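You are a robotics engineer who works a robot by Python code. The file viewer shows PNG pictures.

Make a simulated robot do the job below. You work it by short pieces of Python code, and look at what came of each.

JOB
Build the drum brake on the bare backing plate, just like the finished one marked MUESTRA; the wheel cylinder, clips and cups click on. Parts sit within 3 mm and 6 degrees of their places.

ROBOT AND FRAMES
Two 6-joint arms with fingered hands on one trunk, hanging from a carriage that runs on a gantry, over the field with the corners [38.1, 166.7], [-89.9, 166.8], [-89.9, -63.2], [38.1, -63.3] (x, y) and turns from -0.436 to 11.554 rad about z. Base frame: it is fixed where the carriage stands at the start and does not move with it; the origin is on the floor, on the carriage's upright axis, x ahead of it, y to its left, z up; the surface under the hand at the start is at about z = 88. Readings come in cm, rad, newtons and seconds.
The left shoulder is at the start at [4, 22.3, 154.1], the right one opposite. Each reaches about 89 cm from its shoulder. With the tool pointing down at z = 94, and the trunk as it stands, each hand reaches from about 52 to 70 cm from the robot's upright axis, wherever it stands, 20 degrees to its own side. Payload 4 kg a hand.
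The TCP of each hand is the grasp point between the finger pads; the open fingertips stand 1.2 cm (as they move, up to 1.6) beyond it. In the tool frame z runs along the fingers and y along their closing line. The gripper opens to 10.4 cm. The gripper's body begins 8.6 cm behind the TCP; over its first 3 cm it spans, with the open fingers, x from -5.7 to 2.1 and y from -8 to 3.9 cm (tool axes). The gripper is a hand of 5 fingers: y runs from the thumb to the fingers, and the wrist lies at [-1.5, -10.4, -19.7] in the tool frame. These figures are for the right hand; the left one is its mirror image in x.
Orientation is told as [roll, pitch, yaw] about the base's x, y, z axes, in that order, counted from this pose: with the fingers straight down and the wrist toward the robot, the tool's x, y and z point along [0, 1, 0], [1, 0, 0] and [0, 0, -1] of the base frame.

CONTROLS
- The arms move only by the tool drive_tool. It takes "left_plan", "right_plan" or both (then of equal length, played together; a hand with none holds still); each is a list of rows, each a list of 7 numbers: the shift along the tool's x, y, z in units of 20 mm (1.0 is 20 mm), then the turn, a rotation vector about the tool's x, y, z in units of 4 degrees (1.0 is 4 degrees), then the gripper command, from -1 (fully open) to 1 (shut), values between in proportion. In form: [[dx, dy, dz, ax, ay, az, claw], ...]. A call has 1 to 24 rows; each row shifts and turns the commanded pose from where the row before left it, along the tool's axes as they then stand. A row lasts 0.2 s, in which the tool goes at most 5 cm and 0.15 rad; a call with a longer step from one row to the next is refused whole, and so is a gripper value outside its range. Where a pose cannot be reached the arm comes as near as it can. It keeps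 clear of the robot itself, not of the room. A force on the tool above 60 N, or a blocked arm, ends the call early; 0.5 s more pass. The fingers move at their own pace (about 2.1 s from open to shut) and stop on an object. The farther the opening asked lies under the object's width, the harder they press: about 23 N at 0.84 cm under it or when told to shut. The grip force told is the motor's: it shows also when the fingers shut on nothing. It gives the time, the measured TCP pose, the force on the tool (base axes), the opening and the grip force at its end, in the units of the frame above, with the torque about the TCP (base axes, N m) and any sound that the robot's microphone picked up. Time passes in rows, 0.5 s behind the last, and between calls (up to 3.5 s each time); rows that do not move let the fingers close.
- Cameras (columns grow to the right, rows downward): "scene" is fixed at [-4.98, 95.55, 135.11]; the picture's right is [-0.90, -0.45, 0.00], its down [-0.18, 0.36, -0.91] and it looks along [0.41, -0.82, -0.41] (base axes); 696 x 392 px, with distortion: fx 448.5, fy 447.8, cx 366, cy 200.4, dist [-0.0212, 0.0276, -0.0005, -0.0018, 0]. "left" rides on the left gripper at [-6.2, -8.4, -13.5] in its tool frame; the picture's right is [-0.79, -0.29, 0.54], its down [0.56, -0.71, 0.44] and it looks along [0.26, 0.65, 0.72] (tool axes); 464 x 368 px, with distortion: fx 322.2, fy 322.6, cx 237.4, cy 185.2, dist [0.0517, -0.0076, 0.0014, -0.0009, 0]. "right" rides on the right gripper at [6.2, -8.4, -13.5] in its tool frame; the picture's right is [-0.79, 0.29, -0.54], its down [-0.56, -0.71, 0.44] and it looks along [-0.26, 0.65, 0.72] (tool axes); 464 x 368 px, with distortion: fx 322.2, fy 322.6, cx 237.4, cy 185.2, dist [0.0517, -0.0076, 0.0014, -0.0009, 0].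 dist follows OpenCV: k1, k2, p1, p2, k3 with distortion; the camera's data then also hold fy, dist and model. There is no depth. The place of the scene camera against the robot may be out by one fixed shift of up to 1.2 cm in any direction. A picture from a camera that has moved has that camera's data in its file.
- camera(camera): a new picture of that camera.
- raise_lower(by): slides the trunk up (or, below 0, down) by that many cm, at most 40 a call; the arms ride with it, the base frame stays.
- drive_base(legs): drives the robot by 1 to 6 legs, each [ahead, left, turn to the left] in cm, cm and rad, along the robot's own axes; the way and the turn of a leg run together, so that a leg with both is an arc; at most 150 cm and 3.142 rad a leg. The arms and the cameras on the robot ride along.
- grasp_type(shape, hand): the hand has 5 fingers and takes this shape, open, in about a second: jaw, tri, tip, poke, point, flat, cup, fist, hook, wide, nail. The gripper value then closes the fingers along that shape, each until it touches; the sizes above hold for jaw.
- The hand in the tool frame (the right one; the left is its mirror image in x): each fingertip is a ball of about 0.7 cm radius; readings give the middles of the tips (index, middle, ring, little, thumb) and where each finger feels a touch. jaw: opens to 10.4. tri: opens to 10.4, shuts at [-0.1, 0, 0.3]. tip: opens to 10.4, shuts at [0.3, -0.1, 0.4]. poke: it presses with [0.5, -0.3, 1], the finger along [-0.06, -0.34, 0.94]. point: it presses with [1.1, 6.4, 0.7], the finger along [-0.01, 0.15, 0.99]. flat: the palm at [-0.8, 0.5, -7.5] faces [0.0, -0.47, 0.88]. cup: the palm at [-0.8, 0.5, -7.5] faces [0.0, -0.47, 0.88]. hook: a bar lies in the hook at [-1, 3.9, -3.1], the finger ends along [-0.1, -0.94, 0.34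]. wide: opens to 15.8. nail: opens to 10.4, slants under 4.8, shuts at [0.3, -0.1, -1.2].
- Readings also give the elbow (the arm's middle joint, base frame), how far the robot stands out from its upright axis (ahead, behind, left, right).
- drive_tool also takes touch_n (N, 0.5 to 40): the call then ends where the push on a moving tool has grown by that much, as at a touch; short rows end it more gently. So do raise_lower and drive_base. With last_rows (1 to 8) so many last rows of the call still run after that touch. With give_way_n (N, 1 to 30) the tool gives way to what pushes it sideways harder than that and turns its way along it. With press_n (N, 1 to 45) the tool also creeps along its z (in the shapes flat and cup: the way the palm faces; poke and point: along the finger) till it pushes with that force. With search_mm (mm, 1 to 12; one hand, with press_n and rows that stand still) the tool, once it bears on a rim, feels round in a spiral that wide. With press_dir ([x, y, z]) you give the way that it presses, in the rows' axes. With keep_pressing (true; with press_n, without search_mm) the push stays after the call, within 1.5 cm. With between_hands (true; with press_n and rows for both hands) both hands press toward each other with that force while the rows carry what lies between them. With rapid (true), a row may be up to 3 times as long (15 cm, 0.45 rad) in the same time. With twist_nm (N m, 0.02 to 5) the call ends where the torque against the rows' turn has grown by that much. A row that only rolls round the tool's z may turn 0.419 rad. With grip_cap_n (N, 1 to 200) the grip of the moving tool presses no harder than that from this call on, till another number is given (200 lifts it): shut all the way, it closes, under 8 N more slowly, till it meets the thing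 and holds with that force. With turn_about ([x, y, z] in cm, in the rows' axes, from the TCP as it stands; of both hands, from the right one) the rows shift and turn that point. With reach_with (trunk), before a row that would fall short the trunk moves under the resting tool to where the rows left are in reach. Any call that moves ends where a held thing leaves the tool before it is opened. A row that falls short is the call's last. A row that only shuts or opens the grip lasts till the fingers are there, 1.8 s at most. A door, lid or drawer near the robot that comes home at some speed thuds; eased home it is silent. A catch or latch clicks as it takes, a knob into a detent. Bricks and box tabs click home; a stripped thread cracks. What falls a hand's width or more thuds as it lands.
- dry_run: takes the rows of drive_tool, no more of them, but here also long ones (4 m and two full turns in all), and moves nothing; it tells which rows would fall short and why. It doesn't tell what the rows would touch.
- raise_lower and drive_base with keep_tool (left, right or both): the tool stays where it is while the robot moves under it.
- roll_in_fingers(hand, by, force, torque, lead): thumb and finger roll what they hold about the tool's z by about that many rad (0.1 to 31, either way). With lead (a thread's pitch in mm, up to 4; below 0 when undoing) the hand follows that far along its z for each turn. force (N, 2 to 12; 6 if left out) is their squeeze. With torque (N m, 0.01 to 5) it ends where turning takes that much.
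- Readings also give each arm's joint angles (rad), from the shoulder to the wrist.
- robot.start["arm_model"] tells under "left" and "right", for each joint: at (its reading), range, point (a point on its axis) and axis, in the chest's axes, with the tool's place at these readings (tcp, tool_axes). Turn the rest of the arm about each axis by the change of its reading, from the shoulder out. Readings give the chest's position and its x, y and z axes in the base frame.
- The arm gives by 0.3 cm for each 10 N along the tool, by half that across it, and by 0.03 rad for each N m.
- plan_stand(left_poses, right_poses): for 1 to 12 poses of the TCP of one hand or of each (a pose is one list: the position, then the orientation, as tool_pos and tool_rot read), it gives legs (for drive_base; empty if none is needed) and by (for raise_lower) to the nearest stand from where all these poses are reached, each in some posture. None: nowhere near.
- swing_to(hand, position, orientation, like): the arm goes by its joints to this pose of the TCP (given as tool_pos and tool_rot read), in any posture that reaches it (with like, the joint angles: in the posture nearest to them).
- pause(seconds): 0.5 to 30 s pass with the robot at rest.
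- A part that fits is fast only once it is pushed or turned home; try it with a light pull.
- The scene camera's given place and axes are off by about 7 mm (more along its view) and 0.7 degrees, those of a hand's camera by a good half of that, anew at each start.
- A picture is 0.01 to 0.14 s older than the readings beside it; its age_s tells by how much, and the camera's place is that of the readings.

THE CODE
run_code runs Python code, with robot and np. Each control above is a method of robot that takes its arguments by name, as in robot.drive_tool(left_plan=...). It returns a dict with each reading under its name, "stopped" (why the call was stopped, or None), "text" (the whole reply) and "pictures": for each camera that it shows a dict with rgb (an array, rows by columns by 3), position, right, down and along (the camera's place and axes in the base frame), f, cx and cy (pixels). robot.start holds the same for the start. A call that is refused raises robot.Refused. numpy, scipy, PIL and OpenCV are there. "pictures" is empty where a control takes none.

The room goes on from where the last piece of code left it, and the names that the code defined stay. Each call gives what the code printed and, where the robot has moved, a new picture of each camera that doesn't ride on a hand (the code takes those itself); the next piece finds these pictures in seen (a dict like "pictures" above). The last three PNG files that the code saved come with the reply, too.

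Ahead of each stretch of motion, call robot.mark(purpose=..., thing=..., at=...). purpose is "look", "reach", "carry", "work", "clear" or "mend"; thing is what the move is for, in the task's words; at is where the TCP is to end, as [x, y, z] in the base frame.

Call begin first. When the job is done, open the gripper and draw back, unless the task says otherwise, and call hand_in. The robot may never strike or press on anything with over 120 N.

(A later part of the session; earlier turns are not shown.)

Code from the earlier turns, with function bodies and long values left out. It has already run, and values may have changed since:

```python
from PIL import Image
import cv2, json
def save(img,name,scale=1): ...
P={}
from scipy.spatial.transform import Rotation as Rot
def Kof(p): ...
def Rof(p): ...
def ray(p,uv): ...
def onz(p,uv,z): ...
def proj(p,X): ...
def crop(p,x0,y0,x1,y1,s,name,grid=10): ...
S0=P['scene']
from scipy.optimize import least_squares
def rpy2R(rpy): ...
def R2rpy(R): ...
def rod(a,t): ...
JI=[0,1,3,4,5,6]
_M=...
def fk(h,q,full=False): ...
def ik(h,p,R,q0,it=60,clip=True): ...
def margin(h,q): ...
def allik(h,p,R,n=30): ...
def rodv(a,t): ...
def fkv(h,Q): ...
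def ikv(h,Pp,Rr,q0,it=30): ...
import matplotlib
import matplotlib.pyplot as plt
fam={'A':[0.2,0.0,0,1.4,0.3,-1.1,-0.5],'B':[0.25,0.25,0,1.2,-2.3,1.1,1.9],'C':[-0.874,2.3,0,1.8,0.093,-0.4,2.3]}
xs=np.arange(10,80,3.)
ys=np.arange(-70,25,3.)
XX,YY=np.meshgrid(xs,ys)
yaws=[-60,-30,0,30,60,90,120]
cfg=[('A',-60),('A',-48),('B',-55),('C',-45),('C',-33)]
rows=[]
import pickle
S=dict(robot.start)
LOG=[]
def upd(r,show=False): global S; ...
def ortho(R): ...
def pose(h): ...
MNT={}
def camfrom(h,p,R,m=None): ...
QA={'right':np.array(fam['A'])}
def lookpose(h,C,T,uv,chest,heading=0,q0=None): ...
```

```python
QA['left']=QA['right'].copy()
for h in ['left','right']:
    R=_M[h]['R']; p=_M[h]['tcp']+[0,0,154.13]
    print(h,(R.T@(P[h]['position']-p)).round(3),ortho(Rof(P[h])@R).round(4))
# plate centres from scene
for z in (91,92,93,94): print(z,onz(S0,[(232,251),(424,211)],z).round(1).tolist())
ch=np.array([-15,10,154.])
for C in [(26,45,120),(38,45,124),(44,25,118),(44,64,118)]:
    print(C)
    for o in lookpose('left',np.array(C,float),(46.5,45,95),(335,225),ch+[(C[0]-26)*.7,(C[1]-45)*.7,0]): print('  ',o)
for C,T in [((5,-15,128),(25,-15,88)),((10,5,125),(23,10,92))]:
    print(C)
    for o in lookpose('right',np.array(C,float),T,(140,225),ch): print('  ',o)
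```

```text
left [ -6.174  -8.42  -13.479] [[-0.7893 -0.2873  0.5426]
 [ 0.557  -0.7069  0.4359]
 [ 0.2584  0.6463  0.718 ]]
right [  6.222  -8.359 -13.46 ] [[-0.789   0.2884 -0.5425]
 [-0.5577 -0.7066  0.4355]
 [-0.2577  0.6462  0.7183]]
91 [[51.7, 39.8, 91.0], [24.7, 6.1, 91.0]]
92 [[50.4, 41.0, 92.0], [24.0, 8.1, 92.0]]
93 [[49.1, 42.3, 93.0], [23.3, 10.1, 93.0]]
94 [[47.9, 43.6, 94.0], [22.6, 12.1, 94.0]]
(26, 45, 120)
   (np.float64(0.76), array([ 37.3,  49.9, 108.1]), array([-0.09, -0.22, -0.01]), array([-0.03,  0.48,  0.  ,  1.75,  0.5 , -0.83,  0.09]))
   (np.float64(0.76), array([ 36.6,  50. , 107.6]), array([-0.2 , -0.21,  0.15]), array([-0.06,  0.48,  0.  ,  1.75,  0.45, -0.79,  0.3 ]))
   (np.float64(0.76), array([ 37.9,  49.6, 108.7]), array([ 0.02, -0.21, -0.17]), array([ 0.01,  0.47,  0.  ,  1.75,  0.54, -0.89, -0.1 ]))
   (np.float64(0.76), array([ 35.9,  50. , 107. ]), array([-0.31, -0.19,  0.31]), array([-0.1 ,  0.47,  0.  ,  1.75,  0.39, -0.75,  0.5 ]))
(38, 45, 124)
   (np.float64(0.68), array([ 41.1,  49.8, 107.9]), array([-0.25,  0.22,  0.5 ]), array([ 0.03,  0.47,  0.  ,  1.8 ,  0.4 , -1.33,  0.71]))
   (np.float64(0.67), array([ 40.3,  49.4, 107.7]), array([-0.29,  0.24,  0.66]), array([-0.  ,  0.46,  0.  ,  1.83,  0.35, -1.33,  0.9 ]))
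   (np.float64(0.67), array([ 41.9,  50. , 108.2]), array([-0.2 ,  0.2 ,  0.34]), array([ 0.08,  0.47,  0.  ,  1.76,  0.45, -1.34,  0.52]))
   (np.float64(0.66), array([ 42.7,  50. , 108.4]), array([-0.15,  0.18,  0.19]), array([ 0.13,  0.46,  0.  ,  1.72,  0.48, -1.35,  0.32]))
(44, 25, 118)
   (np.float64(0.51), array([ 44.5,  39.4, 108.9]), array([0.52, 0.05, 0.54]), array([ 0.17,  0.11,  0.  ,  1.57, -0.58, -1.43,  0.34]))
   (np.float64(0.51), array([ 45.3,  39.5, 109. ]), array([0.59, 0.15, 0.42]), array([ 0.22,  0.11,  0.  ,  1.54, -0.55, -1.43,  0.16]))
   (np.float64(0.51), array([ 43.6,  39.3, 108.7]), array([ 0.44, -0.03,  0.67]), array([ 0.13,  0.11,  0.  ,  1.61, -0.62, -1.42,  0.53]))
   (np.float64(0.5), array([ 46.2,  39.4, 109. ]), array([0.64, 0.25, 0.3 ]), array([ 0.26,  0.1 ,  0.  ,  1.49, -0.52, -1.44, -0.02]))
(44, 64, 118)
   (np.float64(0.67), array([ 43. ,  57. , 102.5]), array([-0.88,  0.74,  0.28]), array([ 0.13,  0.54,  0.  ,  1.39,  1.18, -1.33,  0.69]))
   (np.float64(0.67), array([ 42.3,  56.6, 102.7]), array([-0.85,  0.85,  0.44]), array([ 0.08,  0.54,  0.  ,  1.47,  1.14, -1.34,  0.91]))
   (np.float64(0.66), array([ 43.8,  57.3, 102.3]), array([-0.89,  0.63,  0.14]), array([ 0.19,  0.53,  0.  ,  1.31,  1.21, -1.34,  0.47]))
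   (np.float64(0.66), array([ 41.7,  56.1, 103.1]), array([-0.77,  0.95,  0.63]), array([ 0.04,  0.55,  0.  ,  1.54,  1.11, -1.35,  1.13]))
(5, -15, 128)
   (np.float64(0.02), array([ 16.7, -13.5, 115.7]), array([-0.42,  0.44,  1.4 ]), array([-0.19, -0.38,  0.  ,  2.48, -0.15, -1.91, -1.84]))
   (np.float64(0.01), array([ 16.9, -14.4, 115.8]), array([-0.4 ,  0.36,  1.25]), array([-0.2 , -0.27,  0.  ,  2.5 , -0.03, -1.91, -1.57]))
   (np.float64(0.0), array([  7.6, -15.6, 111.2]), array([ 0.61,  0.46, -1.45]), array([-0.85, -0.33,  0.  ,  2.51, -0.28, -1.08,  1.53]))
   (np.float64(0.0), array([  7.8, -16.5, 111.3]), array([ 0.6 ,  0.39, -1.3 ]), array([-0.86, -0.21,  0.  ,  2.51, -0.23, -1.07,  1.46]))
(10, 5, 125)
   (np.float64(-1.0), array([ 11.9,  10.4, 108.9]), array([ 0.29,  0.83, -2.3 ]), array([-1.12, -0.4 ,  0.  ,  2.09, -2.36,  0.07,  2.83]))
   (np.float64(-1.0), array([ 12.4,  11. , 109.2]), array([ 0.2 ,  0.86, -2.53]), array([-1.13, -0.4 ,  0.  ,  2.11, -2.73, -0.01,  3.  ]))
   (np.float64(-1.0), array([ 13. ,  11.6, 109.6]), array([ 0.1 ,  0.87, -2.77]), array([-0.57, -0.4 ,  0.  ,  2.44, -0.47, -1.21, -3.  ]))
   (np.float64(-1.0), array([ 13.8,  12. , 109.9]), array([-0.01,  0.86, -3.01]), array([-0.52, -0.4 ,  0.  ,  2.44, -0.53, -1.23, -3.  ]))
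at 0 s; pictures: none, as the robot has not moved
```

```python
tn=np.array([6.2,-8.39,-13.47]); An=ortho(np.array([[-0.7891,0.2879,-0.5425],[-0.5573,-0.7067,0.4357],[-0.258,0.6463,0.7181]]))
MNT={'right':(tn,An),'left':(tn*[-1,1,1],An*np.array([[1,-1,-1],[-1,1,1],[-1,1,1]]))}
print(MNT['left'])
ch=np.array([-18,12,154.1])
def foot(h,p,rpy,z=88):
    c=camfrom(h,np.array(p,float),rpy2R(rpy))
    uv=np.array([(0,0),(230,0),(230,240),(170,368),(0,368),(0,180)],float)
    if h=='left': uv[:,0]=464-uv[:,0]
    return c['position'].round(1).tolist(),onz(c,uv,z).round(0)[:,:2].tolist()
for h,p,rpy in [('left',(35,48,112),(0,-0.1,-0.1)),('right',(20,-14,116),(0,0.3,0.2)),('right',(22,-20,116),(0.2,0.3,0.0)),('right',(22,-18,116),(0,0.2,0.0))]:
    q,e=ik(h,np.array(p)-ch,rpy2R(rpy),QA[h]); print(h,p,q.round(2),e,foot(h,p,rpy))
    q0=np.array(S[h+'_joint angles'])
    print([ (fk(h,q0+(q-q0)*s)[0]+ch).round(0).tolist() for s in np.linspace(0,1,7)])
```

```text
(array([ -6.2 ,  -8.39, -13.47]), array([[-0.78915626, -0.28786849,  0.54255335],
       [ 0.55737822, -0.70672079,  0.43574676],
       [ 0.25799597,  0.6462797 ,  0.71816476]]))
left (35, 48, 112) [ 0.1   0.36  0.    1.84  0.38 -1.18  0.  ] 3.204337817088644e-07 ([24.7, 42.8, 124.6], [[66.0, 10.0], [135.0, 27.0], [57.0, 58.0], [37.0, 57.0], [30.0, 43.0], [44.0, 30.0]])
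[[30.0, 32.0, 126.0], [31.0, 20.0, 135.0], [30.0, 20.0, 150.0], [33.0, 34.0, 159.0], [40.0, 50.0, 150.0], [42.0, 56.0, 130.0], [35.0, 48.0, 112.0]]
right (20, -14, 116) [ 0.06 -0.01  0.    2.25  0.06 -1.96 -0.17] 3.284102629492012e-05 ([14.8, -8.7, 131.3], [[31.0, 20.0], [61.0, 5.0], [30.0, -22.0], [13.0, -26.0], [4.0, -11.0], [16.0, 3.0]])
[[36.0, -21.0, 124.0], [36.0, -32.0, 128.0], [32.0, -40.0, 128.0], [26.0, -43.0, 124.0], [22.0, -38.0, 119.0], [20.0, -28.0, 115.0], [20.0, -14.0, 116.0]]
right (22, -20, 116) [-0.02  0.52  0.    2.2   0.64 -1.71  0.45] 4.60488198558306e-07 ([18.3, -16.6, 132.3], [[46.0, 20.0], [69.0, -7.0], [29.0, -24.0], [12.0, -24.0], [7.0, -7.0], [24.0, 5.0]])
[[36.0, -21.0, 124.0], [37.0, -31.0, 128.0], [34.0, -38.0, 129.0], [29.0, -42.0, 126.0], [25.0, -39.0, 121.0], [23.0, -31.0, 117.0], [22.0, -20.0, 116.0]]
right (22, -18, 116) [ 0.    0.17  0.    2.25  0.16 -1.8   0.11] 8.996534541578113e-05 ([16.5, -11.8, 130.9], [[44.0, 14.0], [75.0, -7.0], [33.0, -28.0], [16.0, -28.0], [10.0, -12.0], [25.0, -0.0]])
[[36.0, -21.0, 124.0], [36.0, -31.0, 128.0], [33.0, -39.0, 129.0], [28.0, -42.0, 125.0], [24.0, -39.0, 120.0], [22.0, -30.0, 116.0], [22.0, -18.0, 116.0]]
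at 0 s; pictures: none, as the robot has not moved
```

```python
SH=[]
def shot(h,name=None,s=2):
    r=robot.camera(camera=h); p=dict(r['pictures'][h]); p['h']=h; upd(r)
    if h!='scene':
        t,A=MNT[h]; R=ortho(Rof(p)).T@A; p['tR']=R; p['tp']=p['position']-R@t
        p['tips']=np.array(S[h+'_fingertips']); p['rp']=np.array(S[h+'_tool_pos']); p['rr']=np.array(S[h+'_tool_rot'])
        p['nom']={k:p[k].copy() for k in ['position','right','down','along']}
    SH.append(p); p['i']=len(SH)-1
    if name: save(p['rgb'],name,s)
    pickle.dump(p,open(f'shot{p["i"]}.pkl','wb'))
    print('shot',p['i'],h)
    return p
def st(h):
    print(h,'pos',S[h+'_tool_pos'],'rot',S[h+'_tool_rot'],'F',S[h+'_wrist_force'],'T',S[h+'_ft_torque'],'gap',S[h+'_finger_gap'],'grip',S[h+'_grasp_force'],'q',S[h+'_joint angles'],'base',S['robot x, y, heading'],'chest',S['chest position'],'t',S['time_s'])
robot.mark(purpose='look',thing='finished brake MUESTRA and the loose parts',at=[35,48,112])
upd(robot.drive_base(legs=[[-18,12,0]]),True)
upd(robot.swing_to(hand='left',position=[35,48,112],orientation=[0,-0.1,-0.1],like=[0.1,0.36,0,1.84,0.38,-1.18,0])); st('left')
robot.mark(purpose='look',thing='bare backing plate and the parts behind it',at=[22,-20,116])
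upd(robot.swing_to(hand='right',position=[22,-20,116],orientation=[0.15,0.3,0.0],like=[-0.02,0.45,0,2.2,0.55,-1.75,0.4])); st('right')
a=shot('left','l.png',2.5); b=shot('right','r.png',2.5)
print(a['tp'],R2rpy(a['tR']),b['tp'],R2rpy(b['tR']))
```

```text
time_s: 1.9
left_tool_pos: [30.12, 31.66, 125.79]
left_tool_rot: [-0.008, -0.001, -0.008]
left_wrist_force: [-0.4, -0.7, -0.5]
left_ft_torque: [0.01, -0.01, 0.0]
left_finger_gap: 10.34
left_grasp_force: 0.0
left_shape: jaw
left_fingertips: [[-1.05, 5.8, 0.26], [1.08, 5.92, 0.5], [3.1, 5.9, 0.02], [5.47, 5.44, -1.8], [-0.07, -6.01, 0.22]]
left_joint angles: [0.321, 0.278, 0.0, 2.176, -2.861, 1.829, -2.976]
left_elbow: [-0.38, 43.89, 123.57]
right_tool_pos: [35.91, -20.82, 124.43]
right_tool_rot: [-0.001, 0.001, -0.001]
right_wrist_force: [0.2, 0.1, 0.1]
right_ft_torque: [-0.02, -0.04, 0.0]
right_finger_gap: 10.37
right_grasp_force: 0.0
right_shape: jaw
right_fingertips: [[1.15, 5.85, 0.27], [-1.0, 5.84, 0.44], [-3.11, 5.93, 0.07], [-5.54, 5.49, -1.87], [0.0, -5.85, 0.26]]
right_joint angles: [-0.874, 2.438, 0.0, 1.965, 0.093, -0.358, 2.353]
right_elbow: [8.19, -32.44, 168.32]
trunk travel left (down, up): [-71.4, 8.6]
robot x, y, heading: [-17.18, 12.45, -0.001]
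stands out: [61.4, 9.4, 37.9, 52.1]
chest position: [-17.87, 12.05, 154.02]
chest axes: [[1.0, -0.0009, 0.0], [0.0009, 1.0, 0.0001], [0.0, -0.0001, 1.0]]
left pos [35.08, 47.85, 112.03] rot [0.001, -0.101, -0.1] F [0.6, -0.1, -1.2] T [0.02, -0.03, -0.01] gap 10.35 grip 0.1 q [0.099, 0.36, 0.0, 1.85, 0.38, -1.183, 0.002] base [-17.22, 12.48, -0.001] chest [-17.9, 12.08, 154.03] t 6.8
right pos [22.08, -19.89, 116.06] rot [0.148, 0.296, -0.001] F [0.0, 0.0, -0.1] T [0.01, 0.0, -0.01] gap 10.37 grip 0.1 q [-0.002, 0.459, 0.0, 2.21, 0.555, -1.761, 0.389] base [-17.22, 12.48, -0.001] chest [-17.91, 12.08, 154.01] t 11.0
shot 0 left
shot 1 right
[ 34.97625689  47.95626644 112.04965173] [ 0.00103301 -0.1018936  -0.10355668] [ 21.90162203 -19.97339627 116.13438021] [ 0.14700945  0.29713225 -0.00087313]
at 11 s; pictures: scene, l.png, r.png
```

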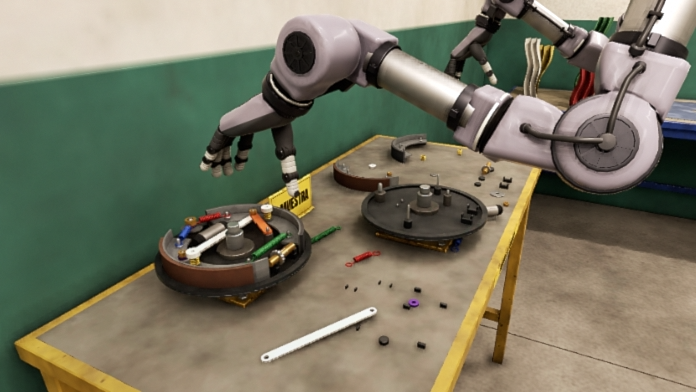

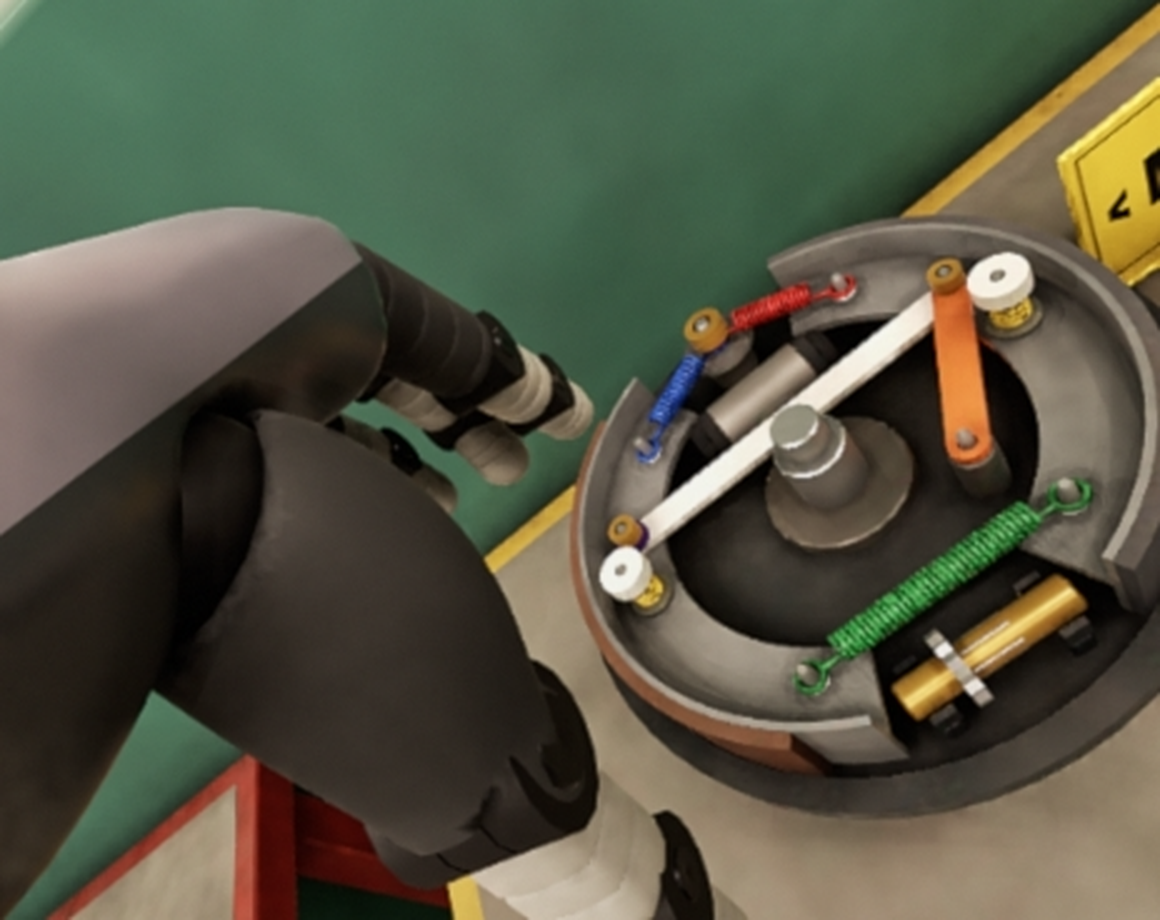

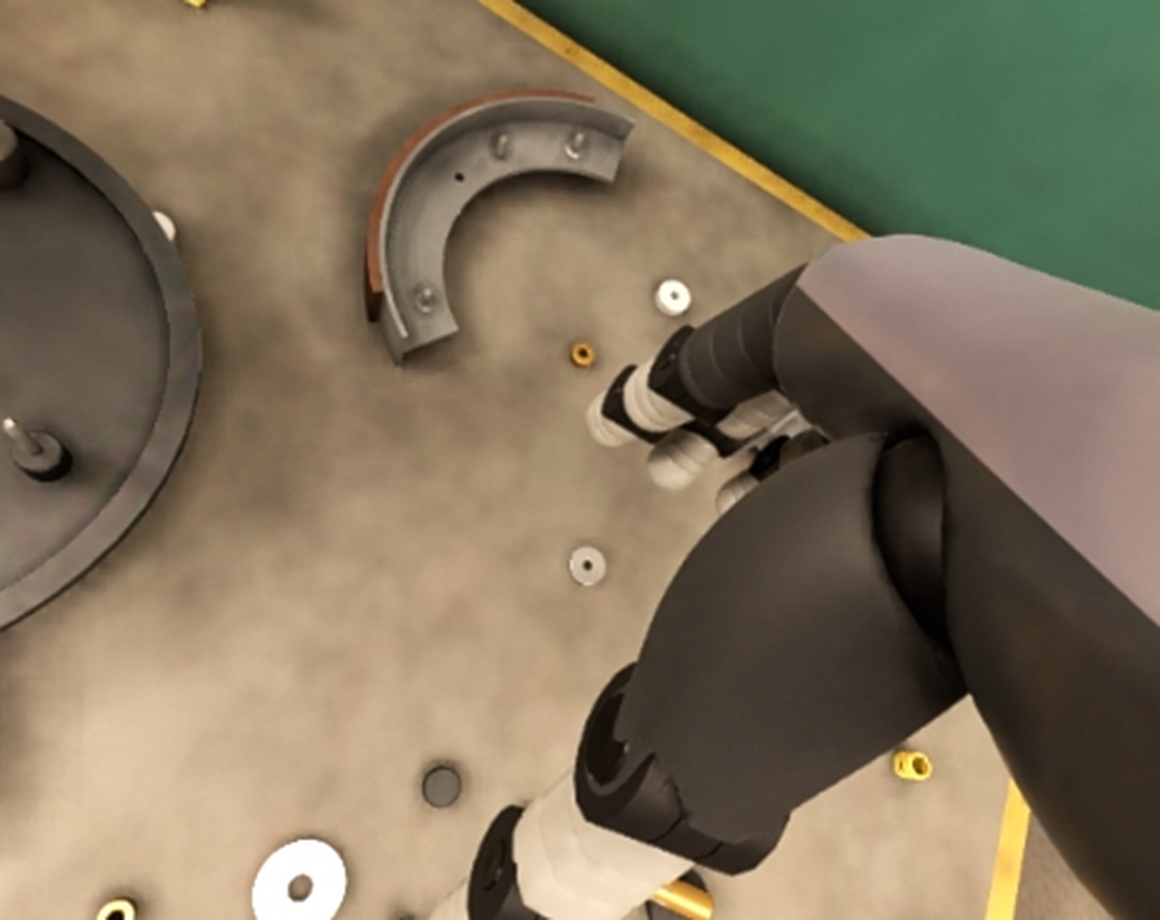

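```python
crop(SH[0],220,75,464,335,5.5,'a.png')
crop(SH[0],230,105,350,250,9,'b.png')
crop(SH[0],330,85,464,215,9,'c.png')
```

```text
at 11 s; pictures: a.png, b.png, c.png
```

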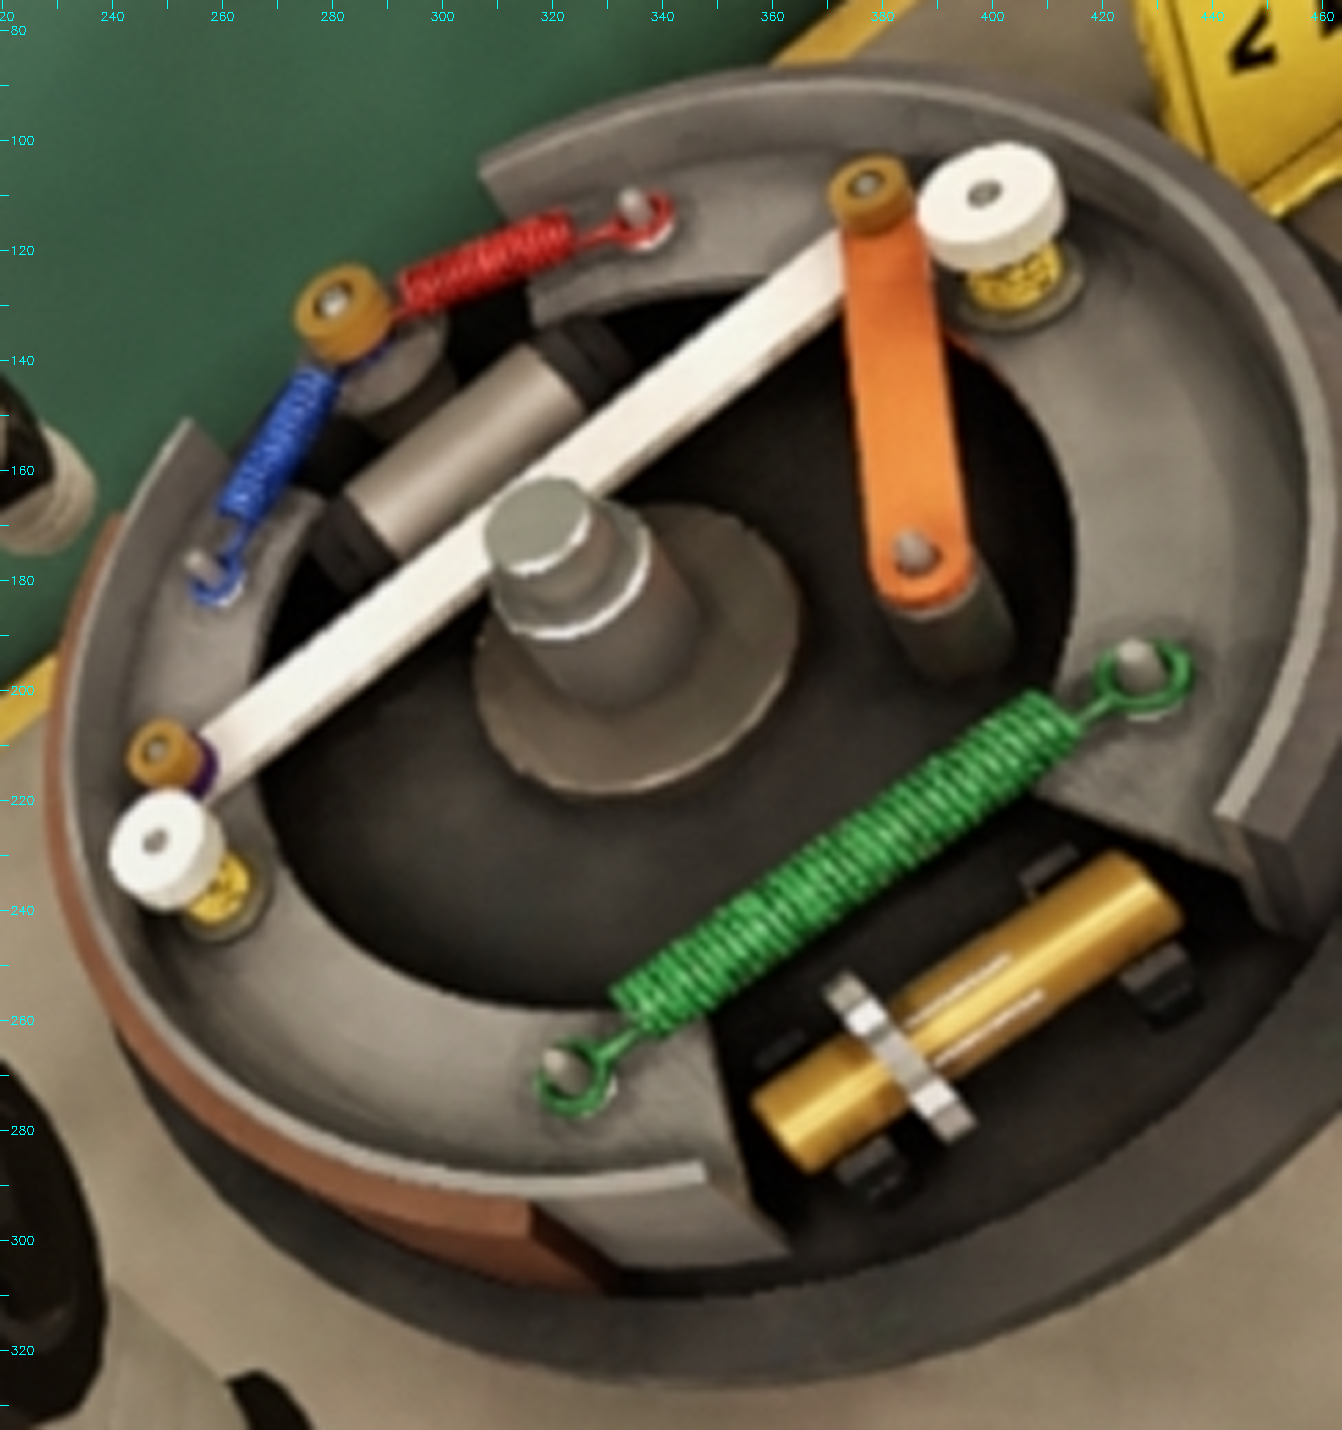

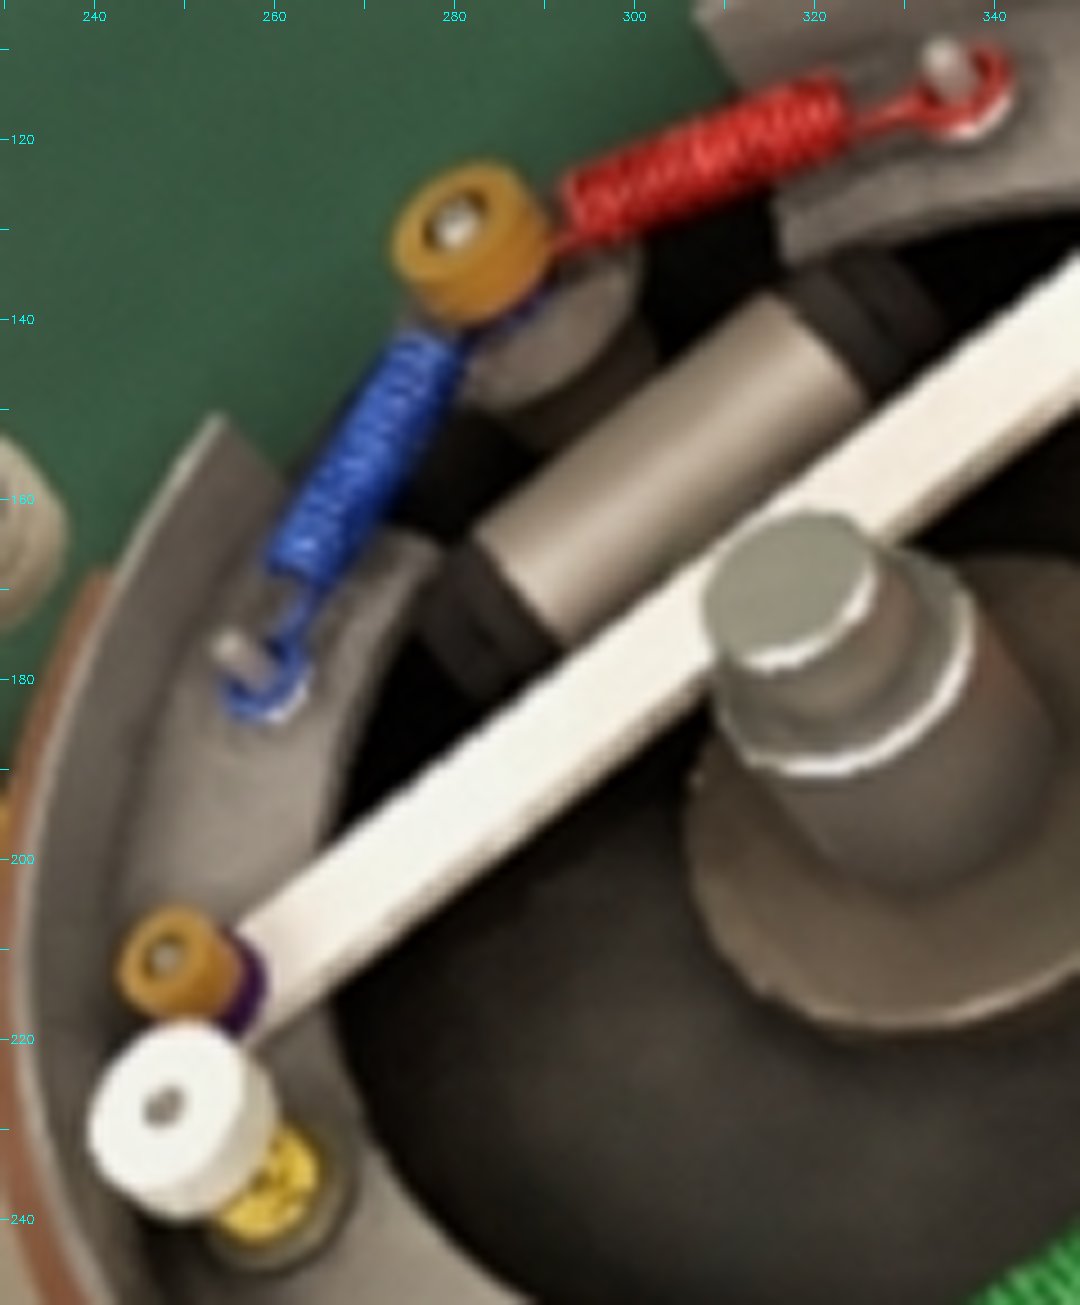

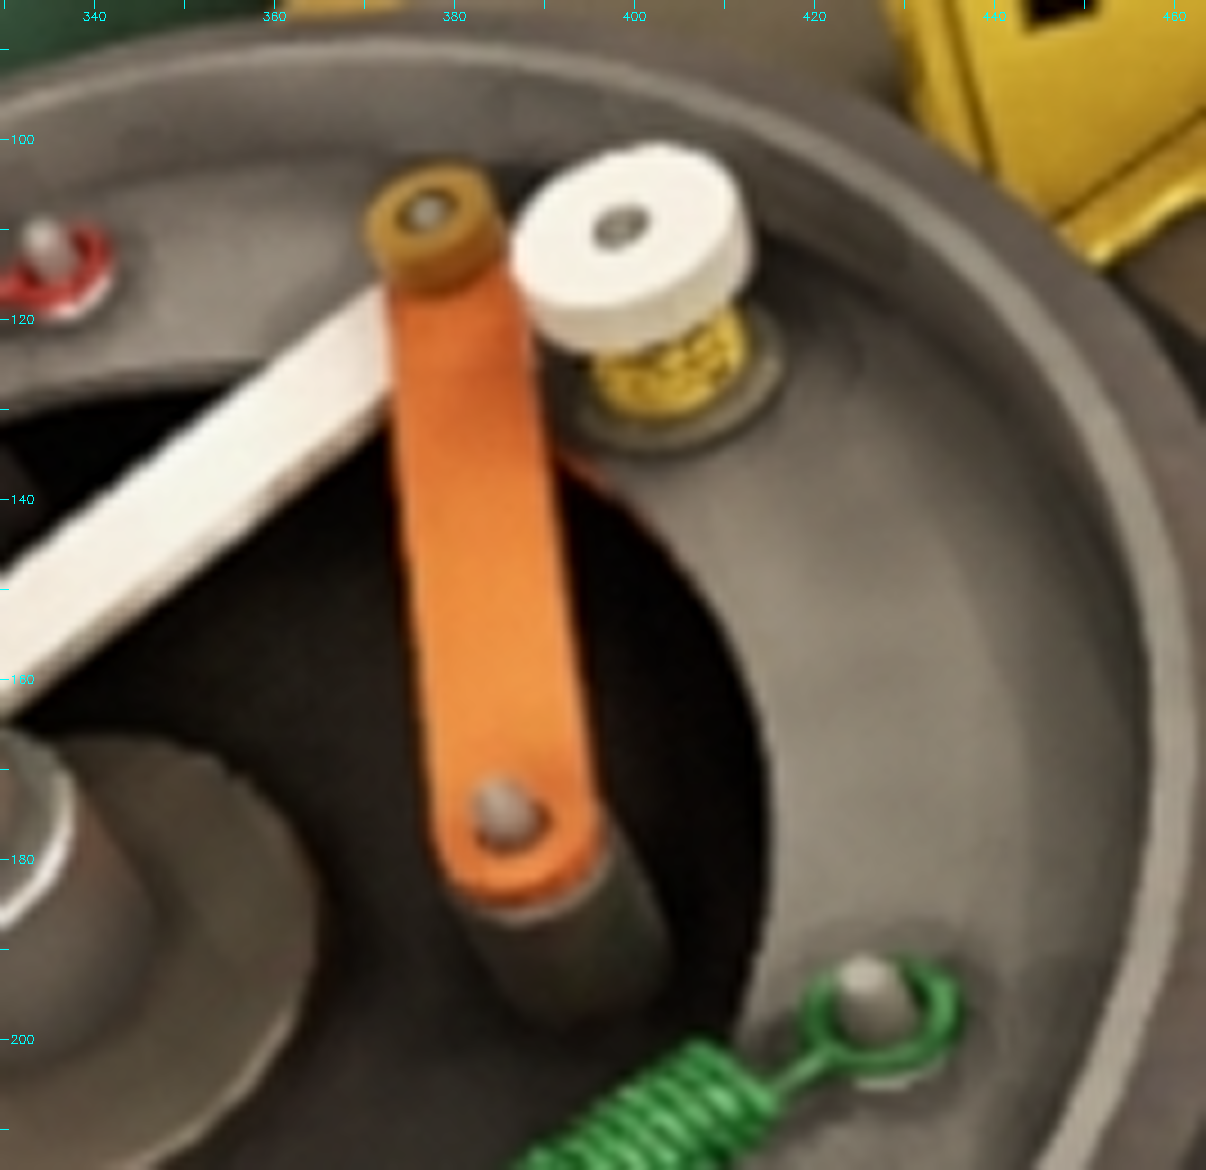

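```python
def tri(obs,verbose=False):
    A=np.zeros((3,3));b=np.zeros(3)
    for p,uv in obs:
        d=ray(p,uv)[0]; M=np.eye(3)-np.outer(d,d); w=1/np.linalg.norm(p['position']-[35,10,92])**0
        A+=M*w; b+=w*M@p['position']
    X=np.linalg.solve(A,b)
    f=lambda X: np.concatenate([proj(p,X)-uv for p,uv in obs])
    r=least_squares(f,X)
    return r.x,r.fun
pts=dict(hub=((232.5,224),(317.3,169.3)),anchor=((190,219),(280.2,129.7)),cupR=((266.5,206),(398.5,109.7)),cupL=((192,250.3),(247.8,227.3)),clipR=((252.3,210),(377,108)),clipL=((181,251),(248.2,211)),pinRed=((226.3,212),(334.3,111)),pinBlue=((177.5,239),(255.3,176.3)),lev=((267,227.5),(384.7,173)),gR=((287.7,231.5),(425.7,193.3)),gL=((248,259),(320.3,267.3)))
for k,(a,b) in pts.items():
    X,e=tri([(S0,np.array(a)),(SH[0],np.array(b))]); print(k,X.round(2),e.round(1))
for n,uv in dict(cup1=(66,90),cup2=(269,119),clip=(233,141.5),washer=(235,226),blk=(176,314),oval=(120,355),clipB=(46,366),ys=(365,306)).items(): print(n,onz(SH[1],uv,88.5).round(1))
```

```text
hub [48.62 41.57 98.21] [ 1.   0.8 -0.6 -0.4]
anchor [59.36 41.72 97.01] [ 0.2  0.3 -0.2 -0.2]
cupR [48.7  31.65 97.69] [ 1.2  0.8 -0.6 -0.4]
cupL [48.38 51.52 98.03] [ 0.8  0.7 -0.6 -0.4]
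clipR [52.09 32.15 96.32] [ 1.   0.7 -0.5 -0.4]
clipL [51.64 51.01 96.72] [ 1.   0.9 -0.8 -0.6]
pinRed [56.17 35.29 96.36] [ 0.6  0.6 -0.4 -0.3]
pinBlue [55.84 48.02 96.56] [ 0.5  0.6 -0.5 -0.4]
lev [44.58 36.89 96.24] [ 1.6  0.9 -0.8 -0.5]
gR [40.58 35.84 95.87] [ 2.   0.7 -0.8 -0.5]
gL [40.41 47.32 96.23] [ 1.6  0.9 -0.8 -0.5]
cup1 [37.1  3.7 88.5]
cup2 [ 50.6 -23.   88.5]
clip [ 43.4 -19.5  88.5]
washer [ 31.6 -25.3  88.5]
blk [ 18.  -23.1  88.5]
oval [ 11.7 -19.4  88.5]
clipB [  8.3 -13.   88.5]
ys [ 30.4 -48.7  88.5]
at 11 s; pictures: none, as the robot has not moved
```

```python
for n,uv,z in [('hubtop',(424.3,186.5),98.3),('anchor',(379.5,183),97.1),('pinL',(408,204.5),97.9),('pinR',(437.3,174),97.9),('lev',(447.5,189.5),96.4),('blueloop',(454.5,248.5),88.3),('bluecoil',(458,240),88.5),('standc1',(445,250),88.6),('standc2',(377,233.5),88.6),('cylend',(499,209.5),90),('clipB',(505.5,203.5),88.5),('oval',(496.5,193.5),88.3),('washer',(433,174.5),88.2),('cup2',(372,165.5),88.6),('ys1',(422.5,157.5),88.7),('ys2',(459,151.5),88.7)]:
    print(n,onz(S0,uv,z).round(1))
X,e=tri([(S0,np.array((437.3,174))),(SH[1],np.array((3.5,170)))]);print(X,e)
for ch in ([-12,-2,154],[-8,-8,154]):
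  for C in [(50,25,112),(48,27,113)]:
    print(ch,C)
    for o in lookpose('left',np.array(C,float),(57,42,96),(350,280),np.array(ch)): print('  ',o)
```

```text
hubtop [23.9  9.  98.3]
anchor [34.8  8.7 97.1]
pinL [23.9 18.6 97.9]
pinR [24.2 -0.7 97.9]
lev [20.1  3.9 96.4]
blueloop [14.6 15.  88.3]
bluecoil [14.9 11.5 88.5]
standc1 [16.  17.  88.6]
standc2 [31.6 16.7 88.6]
cylend [ 9.6 -4.7 90. ]
clipB [  9.3 -12.4  88.5]
oval [ 12.8 -18.4  88.3]
washer [ 32.8 -24.9  88.2]
cup2 [ 51.9 -22.9  88.6]
ys1 [ 40.5 -37.1  88.7]
ys2 [ 31.6 -48.7  88.7]
[23.03881775 -0.85492252 97.66405535] [ 4.63121544  1.49961111  0.53658002 -1.8485199 ]
[-12, -2, 154] (50, 25, 112)
   (np.float64(0.47), array([ 54.6,  40.1, 105.5]), array([ 0.34, -0.4 ,  0.56]), array([ 0.57,  0.07,  0.  ,  0.66, -1.17, -0.75,  1.22]))
   (np.float64(0.47), array([ 55.5,  39.8, 105.6]), array([ 0.45, -0.32,  0.41]), array([ 0.61,  0.07,  0.  ,  0.62, -1.1 , -0.71,  1.  ]))
   (np.float64(0.47), array([ 53.7,  40.2, 105.2]), array([ 0.21, -0.47,  0.73]), array([ 0.53,  0.07,  0.  ,  0.68, -1.24, -0.79,  1.44]))
   (np.float64(0.46), array([ 56.4,  39.4, 105.6]), array([ 0.54, -0.22,  0.27]), array([ 0.66,  0.06,  0.  ,  0.56, -1.04, -0.68,  0.79]))
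[-12, -2, 154] (48, 27, 113)
   (np.float64(0.51), array([ 54. ,  41.1, 105.5]), array([ 0.23, -0.4 ,  0.53]), array([ 0.48,  0.11,  0.  ,  0.82, -0.98, -0.65,  1.1 ]))
   (np.float64(0.51), array([ 53.1,  41.3, 105.2]), array([ 0.11, -0.45,  0.7 ]), array([ 0.45,  0.11,  0.  ,  0.83, -1.07, -0.69,  1.35]))
   (np.float64(0.51), array([ 54.9,  40.8, 105.7]), array([ 0.34, -0.33,  0.36]), array([ 0.52,  0.11,  0.  ,  0.8 , -0.89, -0.63,  0.84]))
   (np.float64(0.51), array([ 52.2,  41.3, 104.8]), array([-0.03, -0.48,  0.88]), array([ 0.43,  0.1 ,  0.  ,  0.83, -1.15, -0.74,  1.58]))
[-8, -8, 154] (50, 25, 112)
   (np.float64(0.57), array([ 54.6,  40.1, 105.5]), array([ 0.34, -0.4 ,  0.56]), array([ 0.43,  0.17,  0.  ,  0.87, -0.99, -0.73,  1.08]))
   (np.float64(0.57), array([ 53.7,  40.2, 105.2]), array([ 0.21, -0.47,  0.73]), array([ 0.4 ,  0.17,  0.  ,  0.88, -1.07, -0.76,  1.32]))
   (np.float64(0.57), array([ 55.5,  39.8, 105.6]), array([ 0.45, -0.32,  0.41]), array([ 0.47,  0.17,  0.  ,  0.85, -0.9 , -0.7 ,  0.84]))
   (np.float64(0.57), array([ 52.8,  40.2, 104.9]), array([ 0.07, -0.52,  0.91]), array([ 0.37,  0.16,  0.  ,  0.88, -1.14, -0.81,  1.55]))
[-8, -8, 154] (48, 27, 113)
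   (np.float64(0.62), array([ 54. ,  41.1, 105.5]), array([ 0.23, -0.4 ,  0.53]), array([ 0.36,  0.22,  0.  ,  0.98, -0.79, -0.64,  0.98]))
   (np.float64(0.62), array([ 53.1,  41.3, 105.2]), array([ 0.11, -0.45,  0.7 ]), array([ 0.33,  0.22,  0.  ,  0.98, -0.9 , -0.66,  1.25]))
   (np.float64(0.62), array([ 54.9,  40.8, 105.7]), array([ 0.34, -0.33,  0.36]), array([ 0.4 ,  0.22,  0.  ,  0.97, -0.68, -0.63,  0.71]))
   (np.float64(0.62), array([ 52.2,  41.3, 104.8]), array([-0.03, -0.48,  0.88]), array([ 0.31,  0.22,  0.  ,  0.98, -0.99, -0.7 ,  1.5 ]))
at 11 s; pictures: none, as the robot has not moved
```

```python
from scipy.spatial.transform import Slerp
for p in SH: print(p['rp'],p['tp'].round(2),p['rr'],R2rpy(p['tR']).round(4))
CLAW={'left':-1.,'right':-1.}
def g2c(g): return float(np.clip(1-2*g/10.4,-1,1))
def chest():
    return np.array(S['chest position'],float),ortho(np.array(S['chest axes'],float).T)
def dense(p0,R0_,wps,blend=3.):
    # wps: list of (p,R); straight legs with rounded corners
    Ps=[np.array(p0,float)]+[np.array(w[0],float) for w in wps]; Rs=[R0_]+[w[1] for w in wps]
    L=[max(np.linalg.norm(Ps[i+1]-Ps[i]),Rot.from_matrix(Rs[i].T@Rs[i+1]).magnitude()*30,1e-4) for i in range(len(wps))]
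    s=np.r_[0,np.cumsum(L)]; sl=Slerp(s,Rot.from_matrix(np.array(Rs))); Pa=np.array(Ps)
    lin=lambda u: np.array([np.interp(u,s,Pa[:,k]) for k in range(3)])
    def f(u):
        u=min(max(u,0),s[-1])
        for i in range(1,len(wps)):
            b=min(blend,L[i-1]/2,L[i]/2)
            if abs(u-s[i])<b:
                t=(u-s[i]+b)/(2*b); A_,B_,C_=lin(s[i]-b),Pa[i],lin(s[i]+b)
                Ra,Rb,Rc=sl([s[i]-b,s[i],min(s[i]+b,s[-1])])
                r1=Ra*Rot.from_rotvec((Ra.inv()*Rb).as_rotvec()*t); r2=Rb*Rot.from_rotvec((Rb.inv()*Rc).as_rotvec()*t)
                return (1-t)**2*A_+2*t*(1-t)*B_+t*t*C_,(r1*Rot.from_rotvec((r1.inv()*r2).as_rotvec()*t)).as_matrix()
        return lin(u),sl(u).as_matrix()
    return f,s[-1]
def prof(n):
    k=np.arange(n)+.5; r=max(1,min(3.,n/2.)); w=np.minimum(1,np.minimum(k,n-k)/r+.08); return np.cumsum(w)/w.sum()
def nrows(Ltot,v):
    n=1
    while np.diff(np.r_[0,prof(n)]).max()*Ltot>v: n+=1
    return n
def mkrows(p,R,poses,claws):
    rows=[]
    for (pp,RR),c in zip(poses,claws):
        d=R.T@(pp-p)/2; w=Rot.from_matrix(R.T@RR).as_rotvec()/np.radians(4)
        rows.append([float(x) for x in np.r_[d,w,c]]); p,R=pp,RR
    return rows
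def checkpath(h,poses,q=None,ch=None):
    c,H=ch or chest(); q=np.array(S[h+'_joint angles'] if q is None else q); worst=9; maxe=0; dqm=0
    for p,R in poses:
        q2,e=ik(h,H.T@(p-c),H.T@R,q,it=25); dqm=max(dqm,np.abs(q2-q).max()); q=q2; worst=min(worst,margin(h,q)); maxe=max(maxe,e)
    return dict(margin=round(float(worst),2),err=round(float(maxe),4),dq=round(float(dqm),2),q=q.round(2))
def plan(h,wps,v=3.5,n=None,blend=3.,start=None):
    p,R=start or pose(h); f,L=dense(p,R,wps,blend); n=n or nrows(L,v)
    return [f(u*L) for u in prof(n)]
def go(h,wps,gap=None,v=3.5,blend=3.,dry=False,start=None,tail=0,show=False,**kw):
    p,R=start or pose(h)
    poses=plan(h,wps,v,blend=blend,start=(p,R)); ck=checkpath(h,poses)
    if dry or ck['err']>3e-3:
        print('DRY' if dry else 'NOT REACHABLE',len(poses),ck)
        if not dry: raise RuntimeError('unreachable')
        return ck
    poses+= [poses[-1]]*tail
    if gap is not None: CLAW[h]=g2c(gap)
    rows=mkrows(p,R,poses,[CLAW[h]]*len(poses))
    for i in range(0,len(rows),24):
        r=upd(robot.drive_tool(**{h+'_plan':rows[i:i+24]},**kw),show)
        if r.get('stopped'): break
    return r
def go2(wl,wr,gl=None,gr=None,v=3.5,dry=False):
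    n=max(len(plan('left',wl,v)),len(plan('right',wr,v))); rows={}
    for h,w,g in (('left',wl,gl),('right',wr,gr)):
        ps=plan(h,w,n=n); ck=checkpath(h,ps); print(h,n,ck)
        if ck['err']>3e-3 and not dry: raise RuntimeError('unreachable')
        if g is not None and not dry: CLAW[h]=g2c(g)
        rows[h]=mkrows(*pose(h),ps,[CLAW[h]]*n)
    if dry: return
    for i in range(0,n,24):
        r=upd(robot.drive_tool(left_plan=rows['left'][i:i+24],right_plan=rows['right'][i:i+24]))
        if r.get('stopped'): break
    return r
def W(p,yaw=0,roll=0,pitch=0): return (np.array(p,float),rpy2R([roll,pitch,yaw]))
def base_to(x,y,th=None,**kw):
    c,H=chest(); h0=np.arctan2(H[1,0],H[0,0]); th=h0 if th is None else th
    d=np.array([x,y])-c[:2]; dth=th-h0
    # arc leg
    Rm=np.array([[np.cos(h0),np.sin(h0)],[-np.sin(h0),np.cos(h0)]]); d=Rm@d
    if abs(dth)>1e-3:
        V=np.array([[np.sin(dth),-(1-np.cos(dth))],[1-np.cos(dth),np.sin(dth)]])/dth; d=np.linalg.solve(V,d)
    return upd(robot.drive_base(legs=[[float(d[0]),float(d[1]),float(dth)]],**kw))
# look at what the poses would see
for o in lookpose('left',np.array((48,27,113.)),(57,42,96),(350,280),np.array([-12,2,154])): print(o)
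for h,p,rpy in [('right',(38,-26,112),(0.0,0.2,0.0)),('right',(36,-22,112),(0.0,0.2,0.5)),('right',(30,-16,112),(0.0,0.1,0.5))]:
    q,e=ik(h,np.array(p)-[-12,2,154],rpy2R(rpy),QA[h]); print(h,p,q.round(2),e,foot(h,p,rpy))
```

```text
[ 35.06  47.87 111.99] [ 34.98  47.96 112.05] [ 0.    -0.101 -0.102] [ 0.001  -0.1019 -0.1036]
[ 22.08 -19.89 116.06] [ 21.9  -19.97 116.13] [ 0.148  0.296 -0.001] [ 0.147   0.2971 -0.0009]
(np.float64(0.44), array([ 54. ,  41.1, 105.5]), array([ 0.23, -0.4 ,  0.53]), array([ 0.47,  0.04,  0.  ,  0.85, -1.05, -0.7 ,  1.11]))
(np.float64(0.44), array([ 53.1,  41.3, 105.2]), array([ 0.11, -0.45,  0.7 ]), array([ 0.44,  0.04,  0.  ,  0.86, -1.13, -0.74,  1.36]))
(np.float64(0.44), array([ 54.9,  40.8, 105.7]), array([ 0.34, -0.33,  0.36]), array([ 0.51,  0.04,  0.  ,  0.83, -0.95, -0.68,  0.87]))
(np.float64(0.44), array([ 52.2,  41.3, 104.8]), array([-0.03, -0.48,  0.88]), array([ 0.42,  0.04,  0.  ,  0.85, -1.2 , -0.78,  1.59]))
right (38, -26, 112) [ 0.24  0.03  0.    1.83  0.03 -1.62  0.01] 9.320896490463246e-08 ([32.5, -19.8, 126.9], [[57.0, 4.0], [85.0, -15.0], [48.0, -34.0], [32.0, -34.0], [26.0, -20.0], [40.0, -9.0]])
right (36, -22, 112) [ 0.22 -0.    0.    1.89  0.21 -1.72 -0.43] 3.277911116065432e-08 ([28.2, -19.2, 126.9], [[39.0, 13.0], [72.0, 10.0], [49.0, -25.0], [34.0, -32.0], [23.0, -22.0], [30.0, -6.0]])
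right (30, -16, 112) [ 0.02 -0.24  0.    2.13  0.04 -1.67 -0.54] 9.33442390700553e-06 ([20.9, -13.9, 126.2], [[36.0, 22.0], [75.0, 21.0], [45.0, -18.0], [30.0, -25.0], [19.0, -15.0], [26.0, 1.0]])
at 11 s; pictures: none, as the robot has not moved
```

```python
robot.mark(purpose='look',thing='spring stack on the anchor pin of the MUESTRA',at=[54,41.1,106])
upd(robot.grasp_type(shape='nail',hand='left')); upd(robot.grasp_type(shape='nail',hand='right'))
print(S['right_fingertips'])
base_to(-12,0)
go2([W((53.5,41,106.3),0.53,0.23,-0.4)],[W((33,-36,114),-0.2,0.1,0.25)],gl=2.5,gr=2.5)
st('left');st('right'); print(S['left_fingertips'],S['right_fingertips'])
a=shot('left','l.png',2.5); b=shot('right','r.png',2.5)
for p in (a,b): print(p['rp'],p['tp'].round(2),p['rr'],R2rpy(p['tR']).round(4))
```

```text
[[1.08, 5.72, 0.32], [-1.0, -0.29, -4.28], [-2.5, -0.77, -5.1], [-4.23, -0.97, -5.76], [0.0, -5.85, 0.26]]
left 10 {'margin': 0.48, 'err': 0.0001, 'dq': 0.22, 'q': array([ 0.45,  0.07,  0.  ,  0.91, -0.97, -0.71,  1.05])}
right 10 {'margin': 0.25, 'err': 0.0, 'dq': 0.03, 'q': array([ 0.09,  0.42,  0.  ,  2.01,  0.4 , -1.66,  0.42])}
left pos [53.32, 41.1, 106.37] rot [0.231, -0.4, 0.526] F [0.5, -0.7, -0.8] T [0.0, -0.02, -0.01] gap 2.47 grip 0.2 q [0.443, 0.079, 0.0, 0.918, -0.958, -0.707, 1.04] base [-12.08, -0.08, 0.002] chest [-11.93, -0.01, 154.03] t 17.5
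right pos [32.85, -36.0, 113.97] rot [0.096, 0.251, -0.201] F [0.2, -1.1, 0.3] T [0.01, -0.02, -0.01] gap 2.46 grip 0.0 q [0.087, 0.417, 0.0, 2.011, 0.394, -1.66, 0.415] base [-12.08, -0.08, 0.002] chest [-11.93, -0.01, 154.03] t 17.5
[[-0.83, 1.81, -1.27], [0.98, -0.4, -4.75], [2.54, -0.87, -5.58], [4.17, -1.04, -6.11], [-0.07, -2.0, -1.33]] [[0.82, 1.74, -1.2], [-1.02, -0.44, -4.7], [-2.56, -0.67, -5.49], [-4.27, -1.02, -6.11], [0.16, -2.0, -1.33]]
shot 2 left
shot 3 right
[ 53.32  41.1  106.37] [ 53.44  41.21 106.51] [ 0.231 -0.4    0.526] [ 0.231  -0.3987  0.5241]
[ 32.85 -36.   113.97] [ 32.84 -36.01 114.09] [ 0.096  0.251 -0.201] [ 0.0947  0.2505 -0.1985]
at 18 s; pictures: scene, l.png, r.png
```

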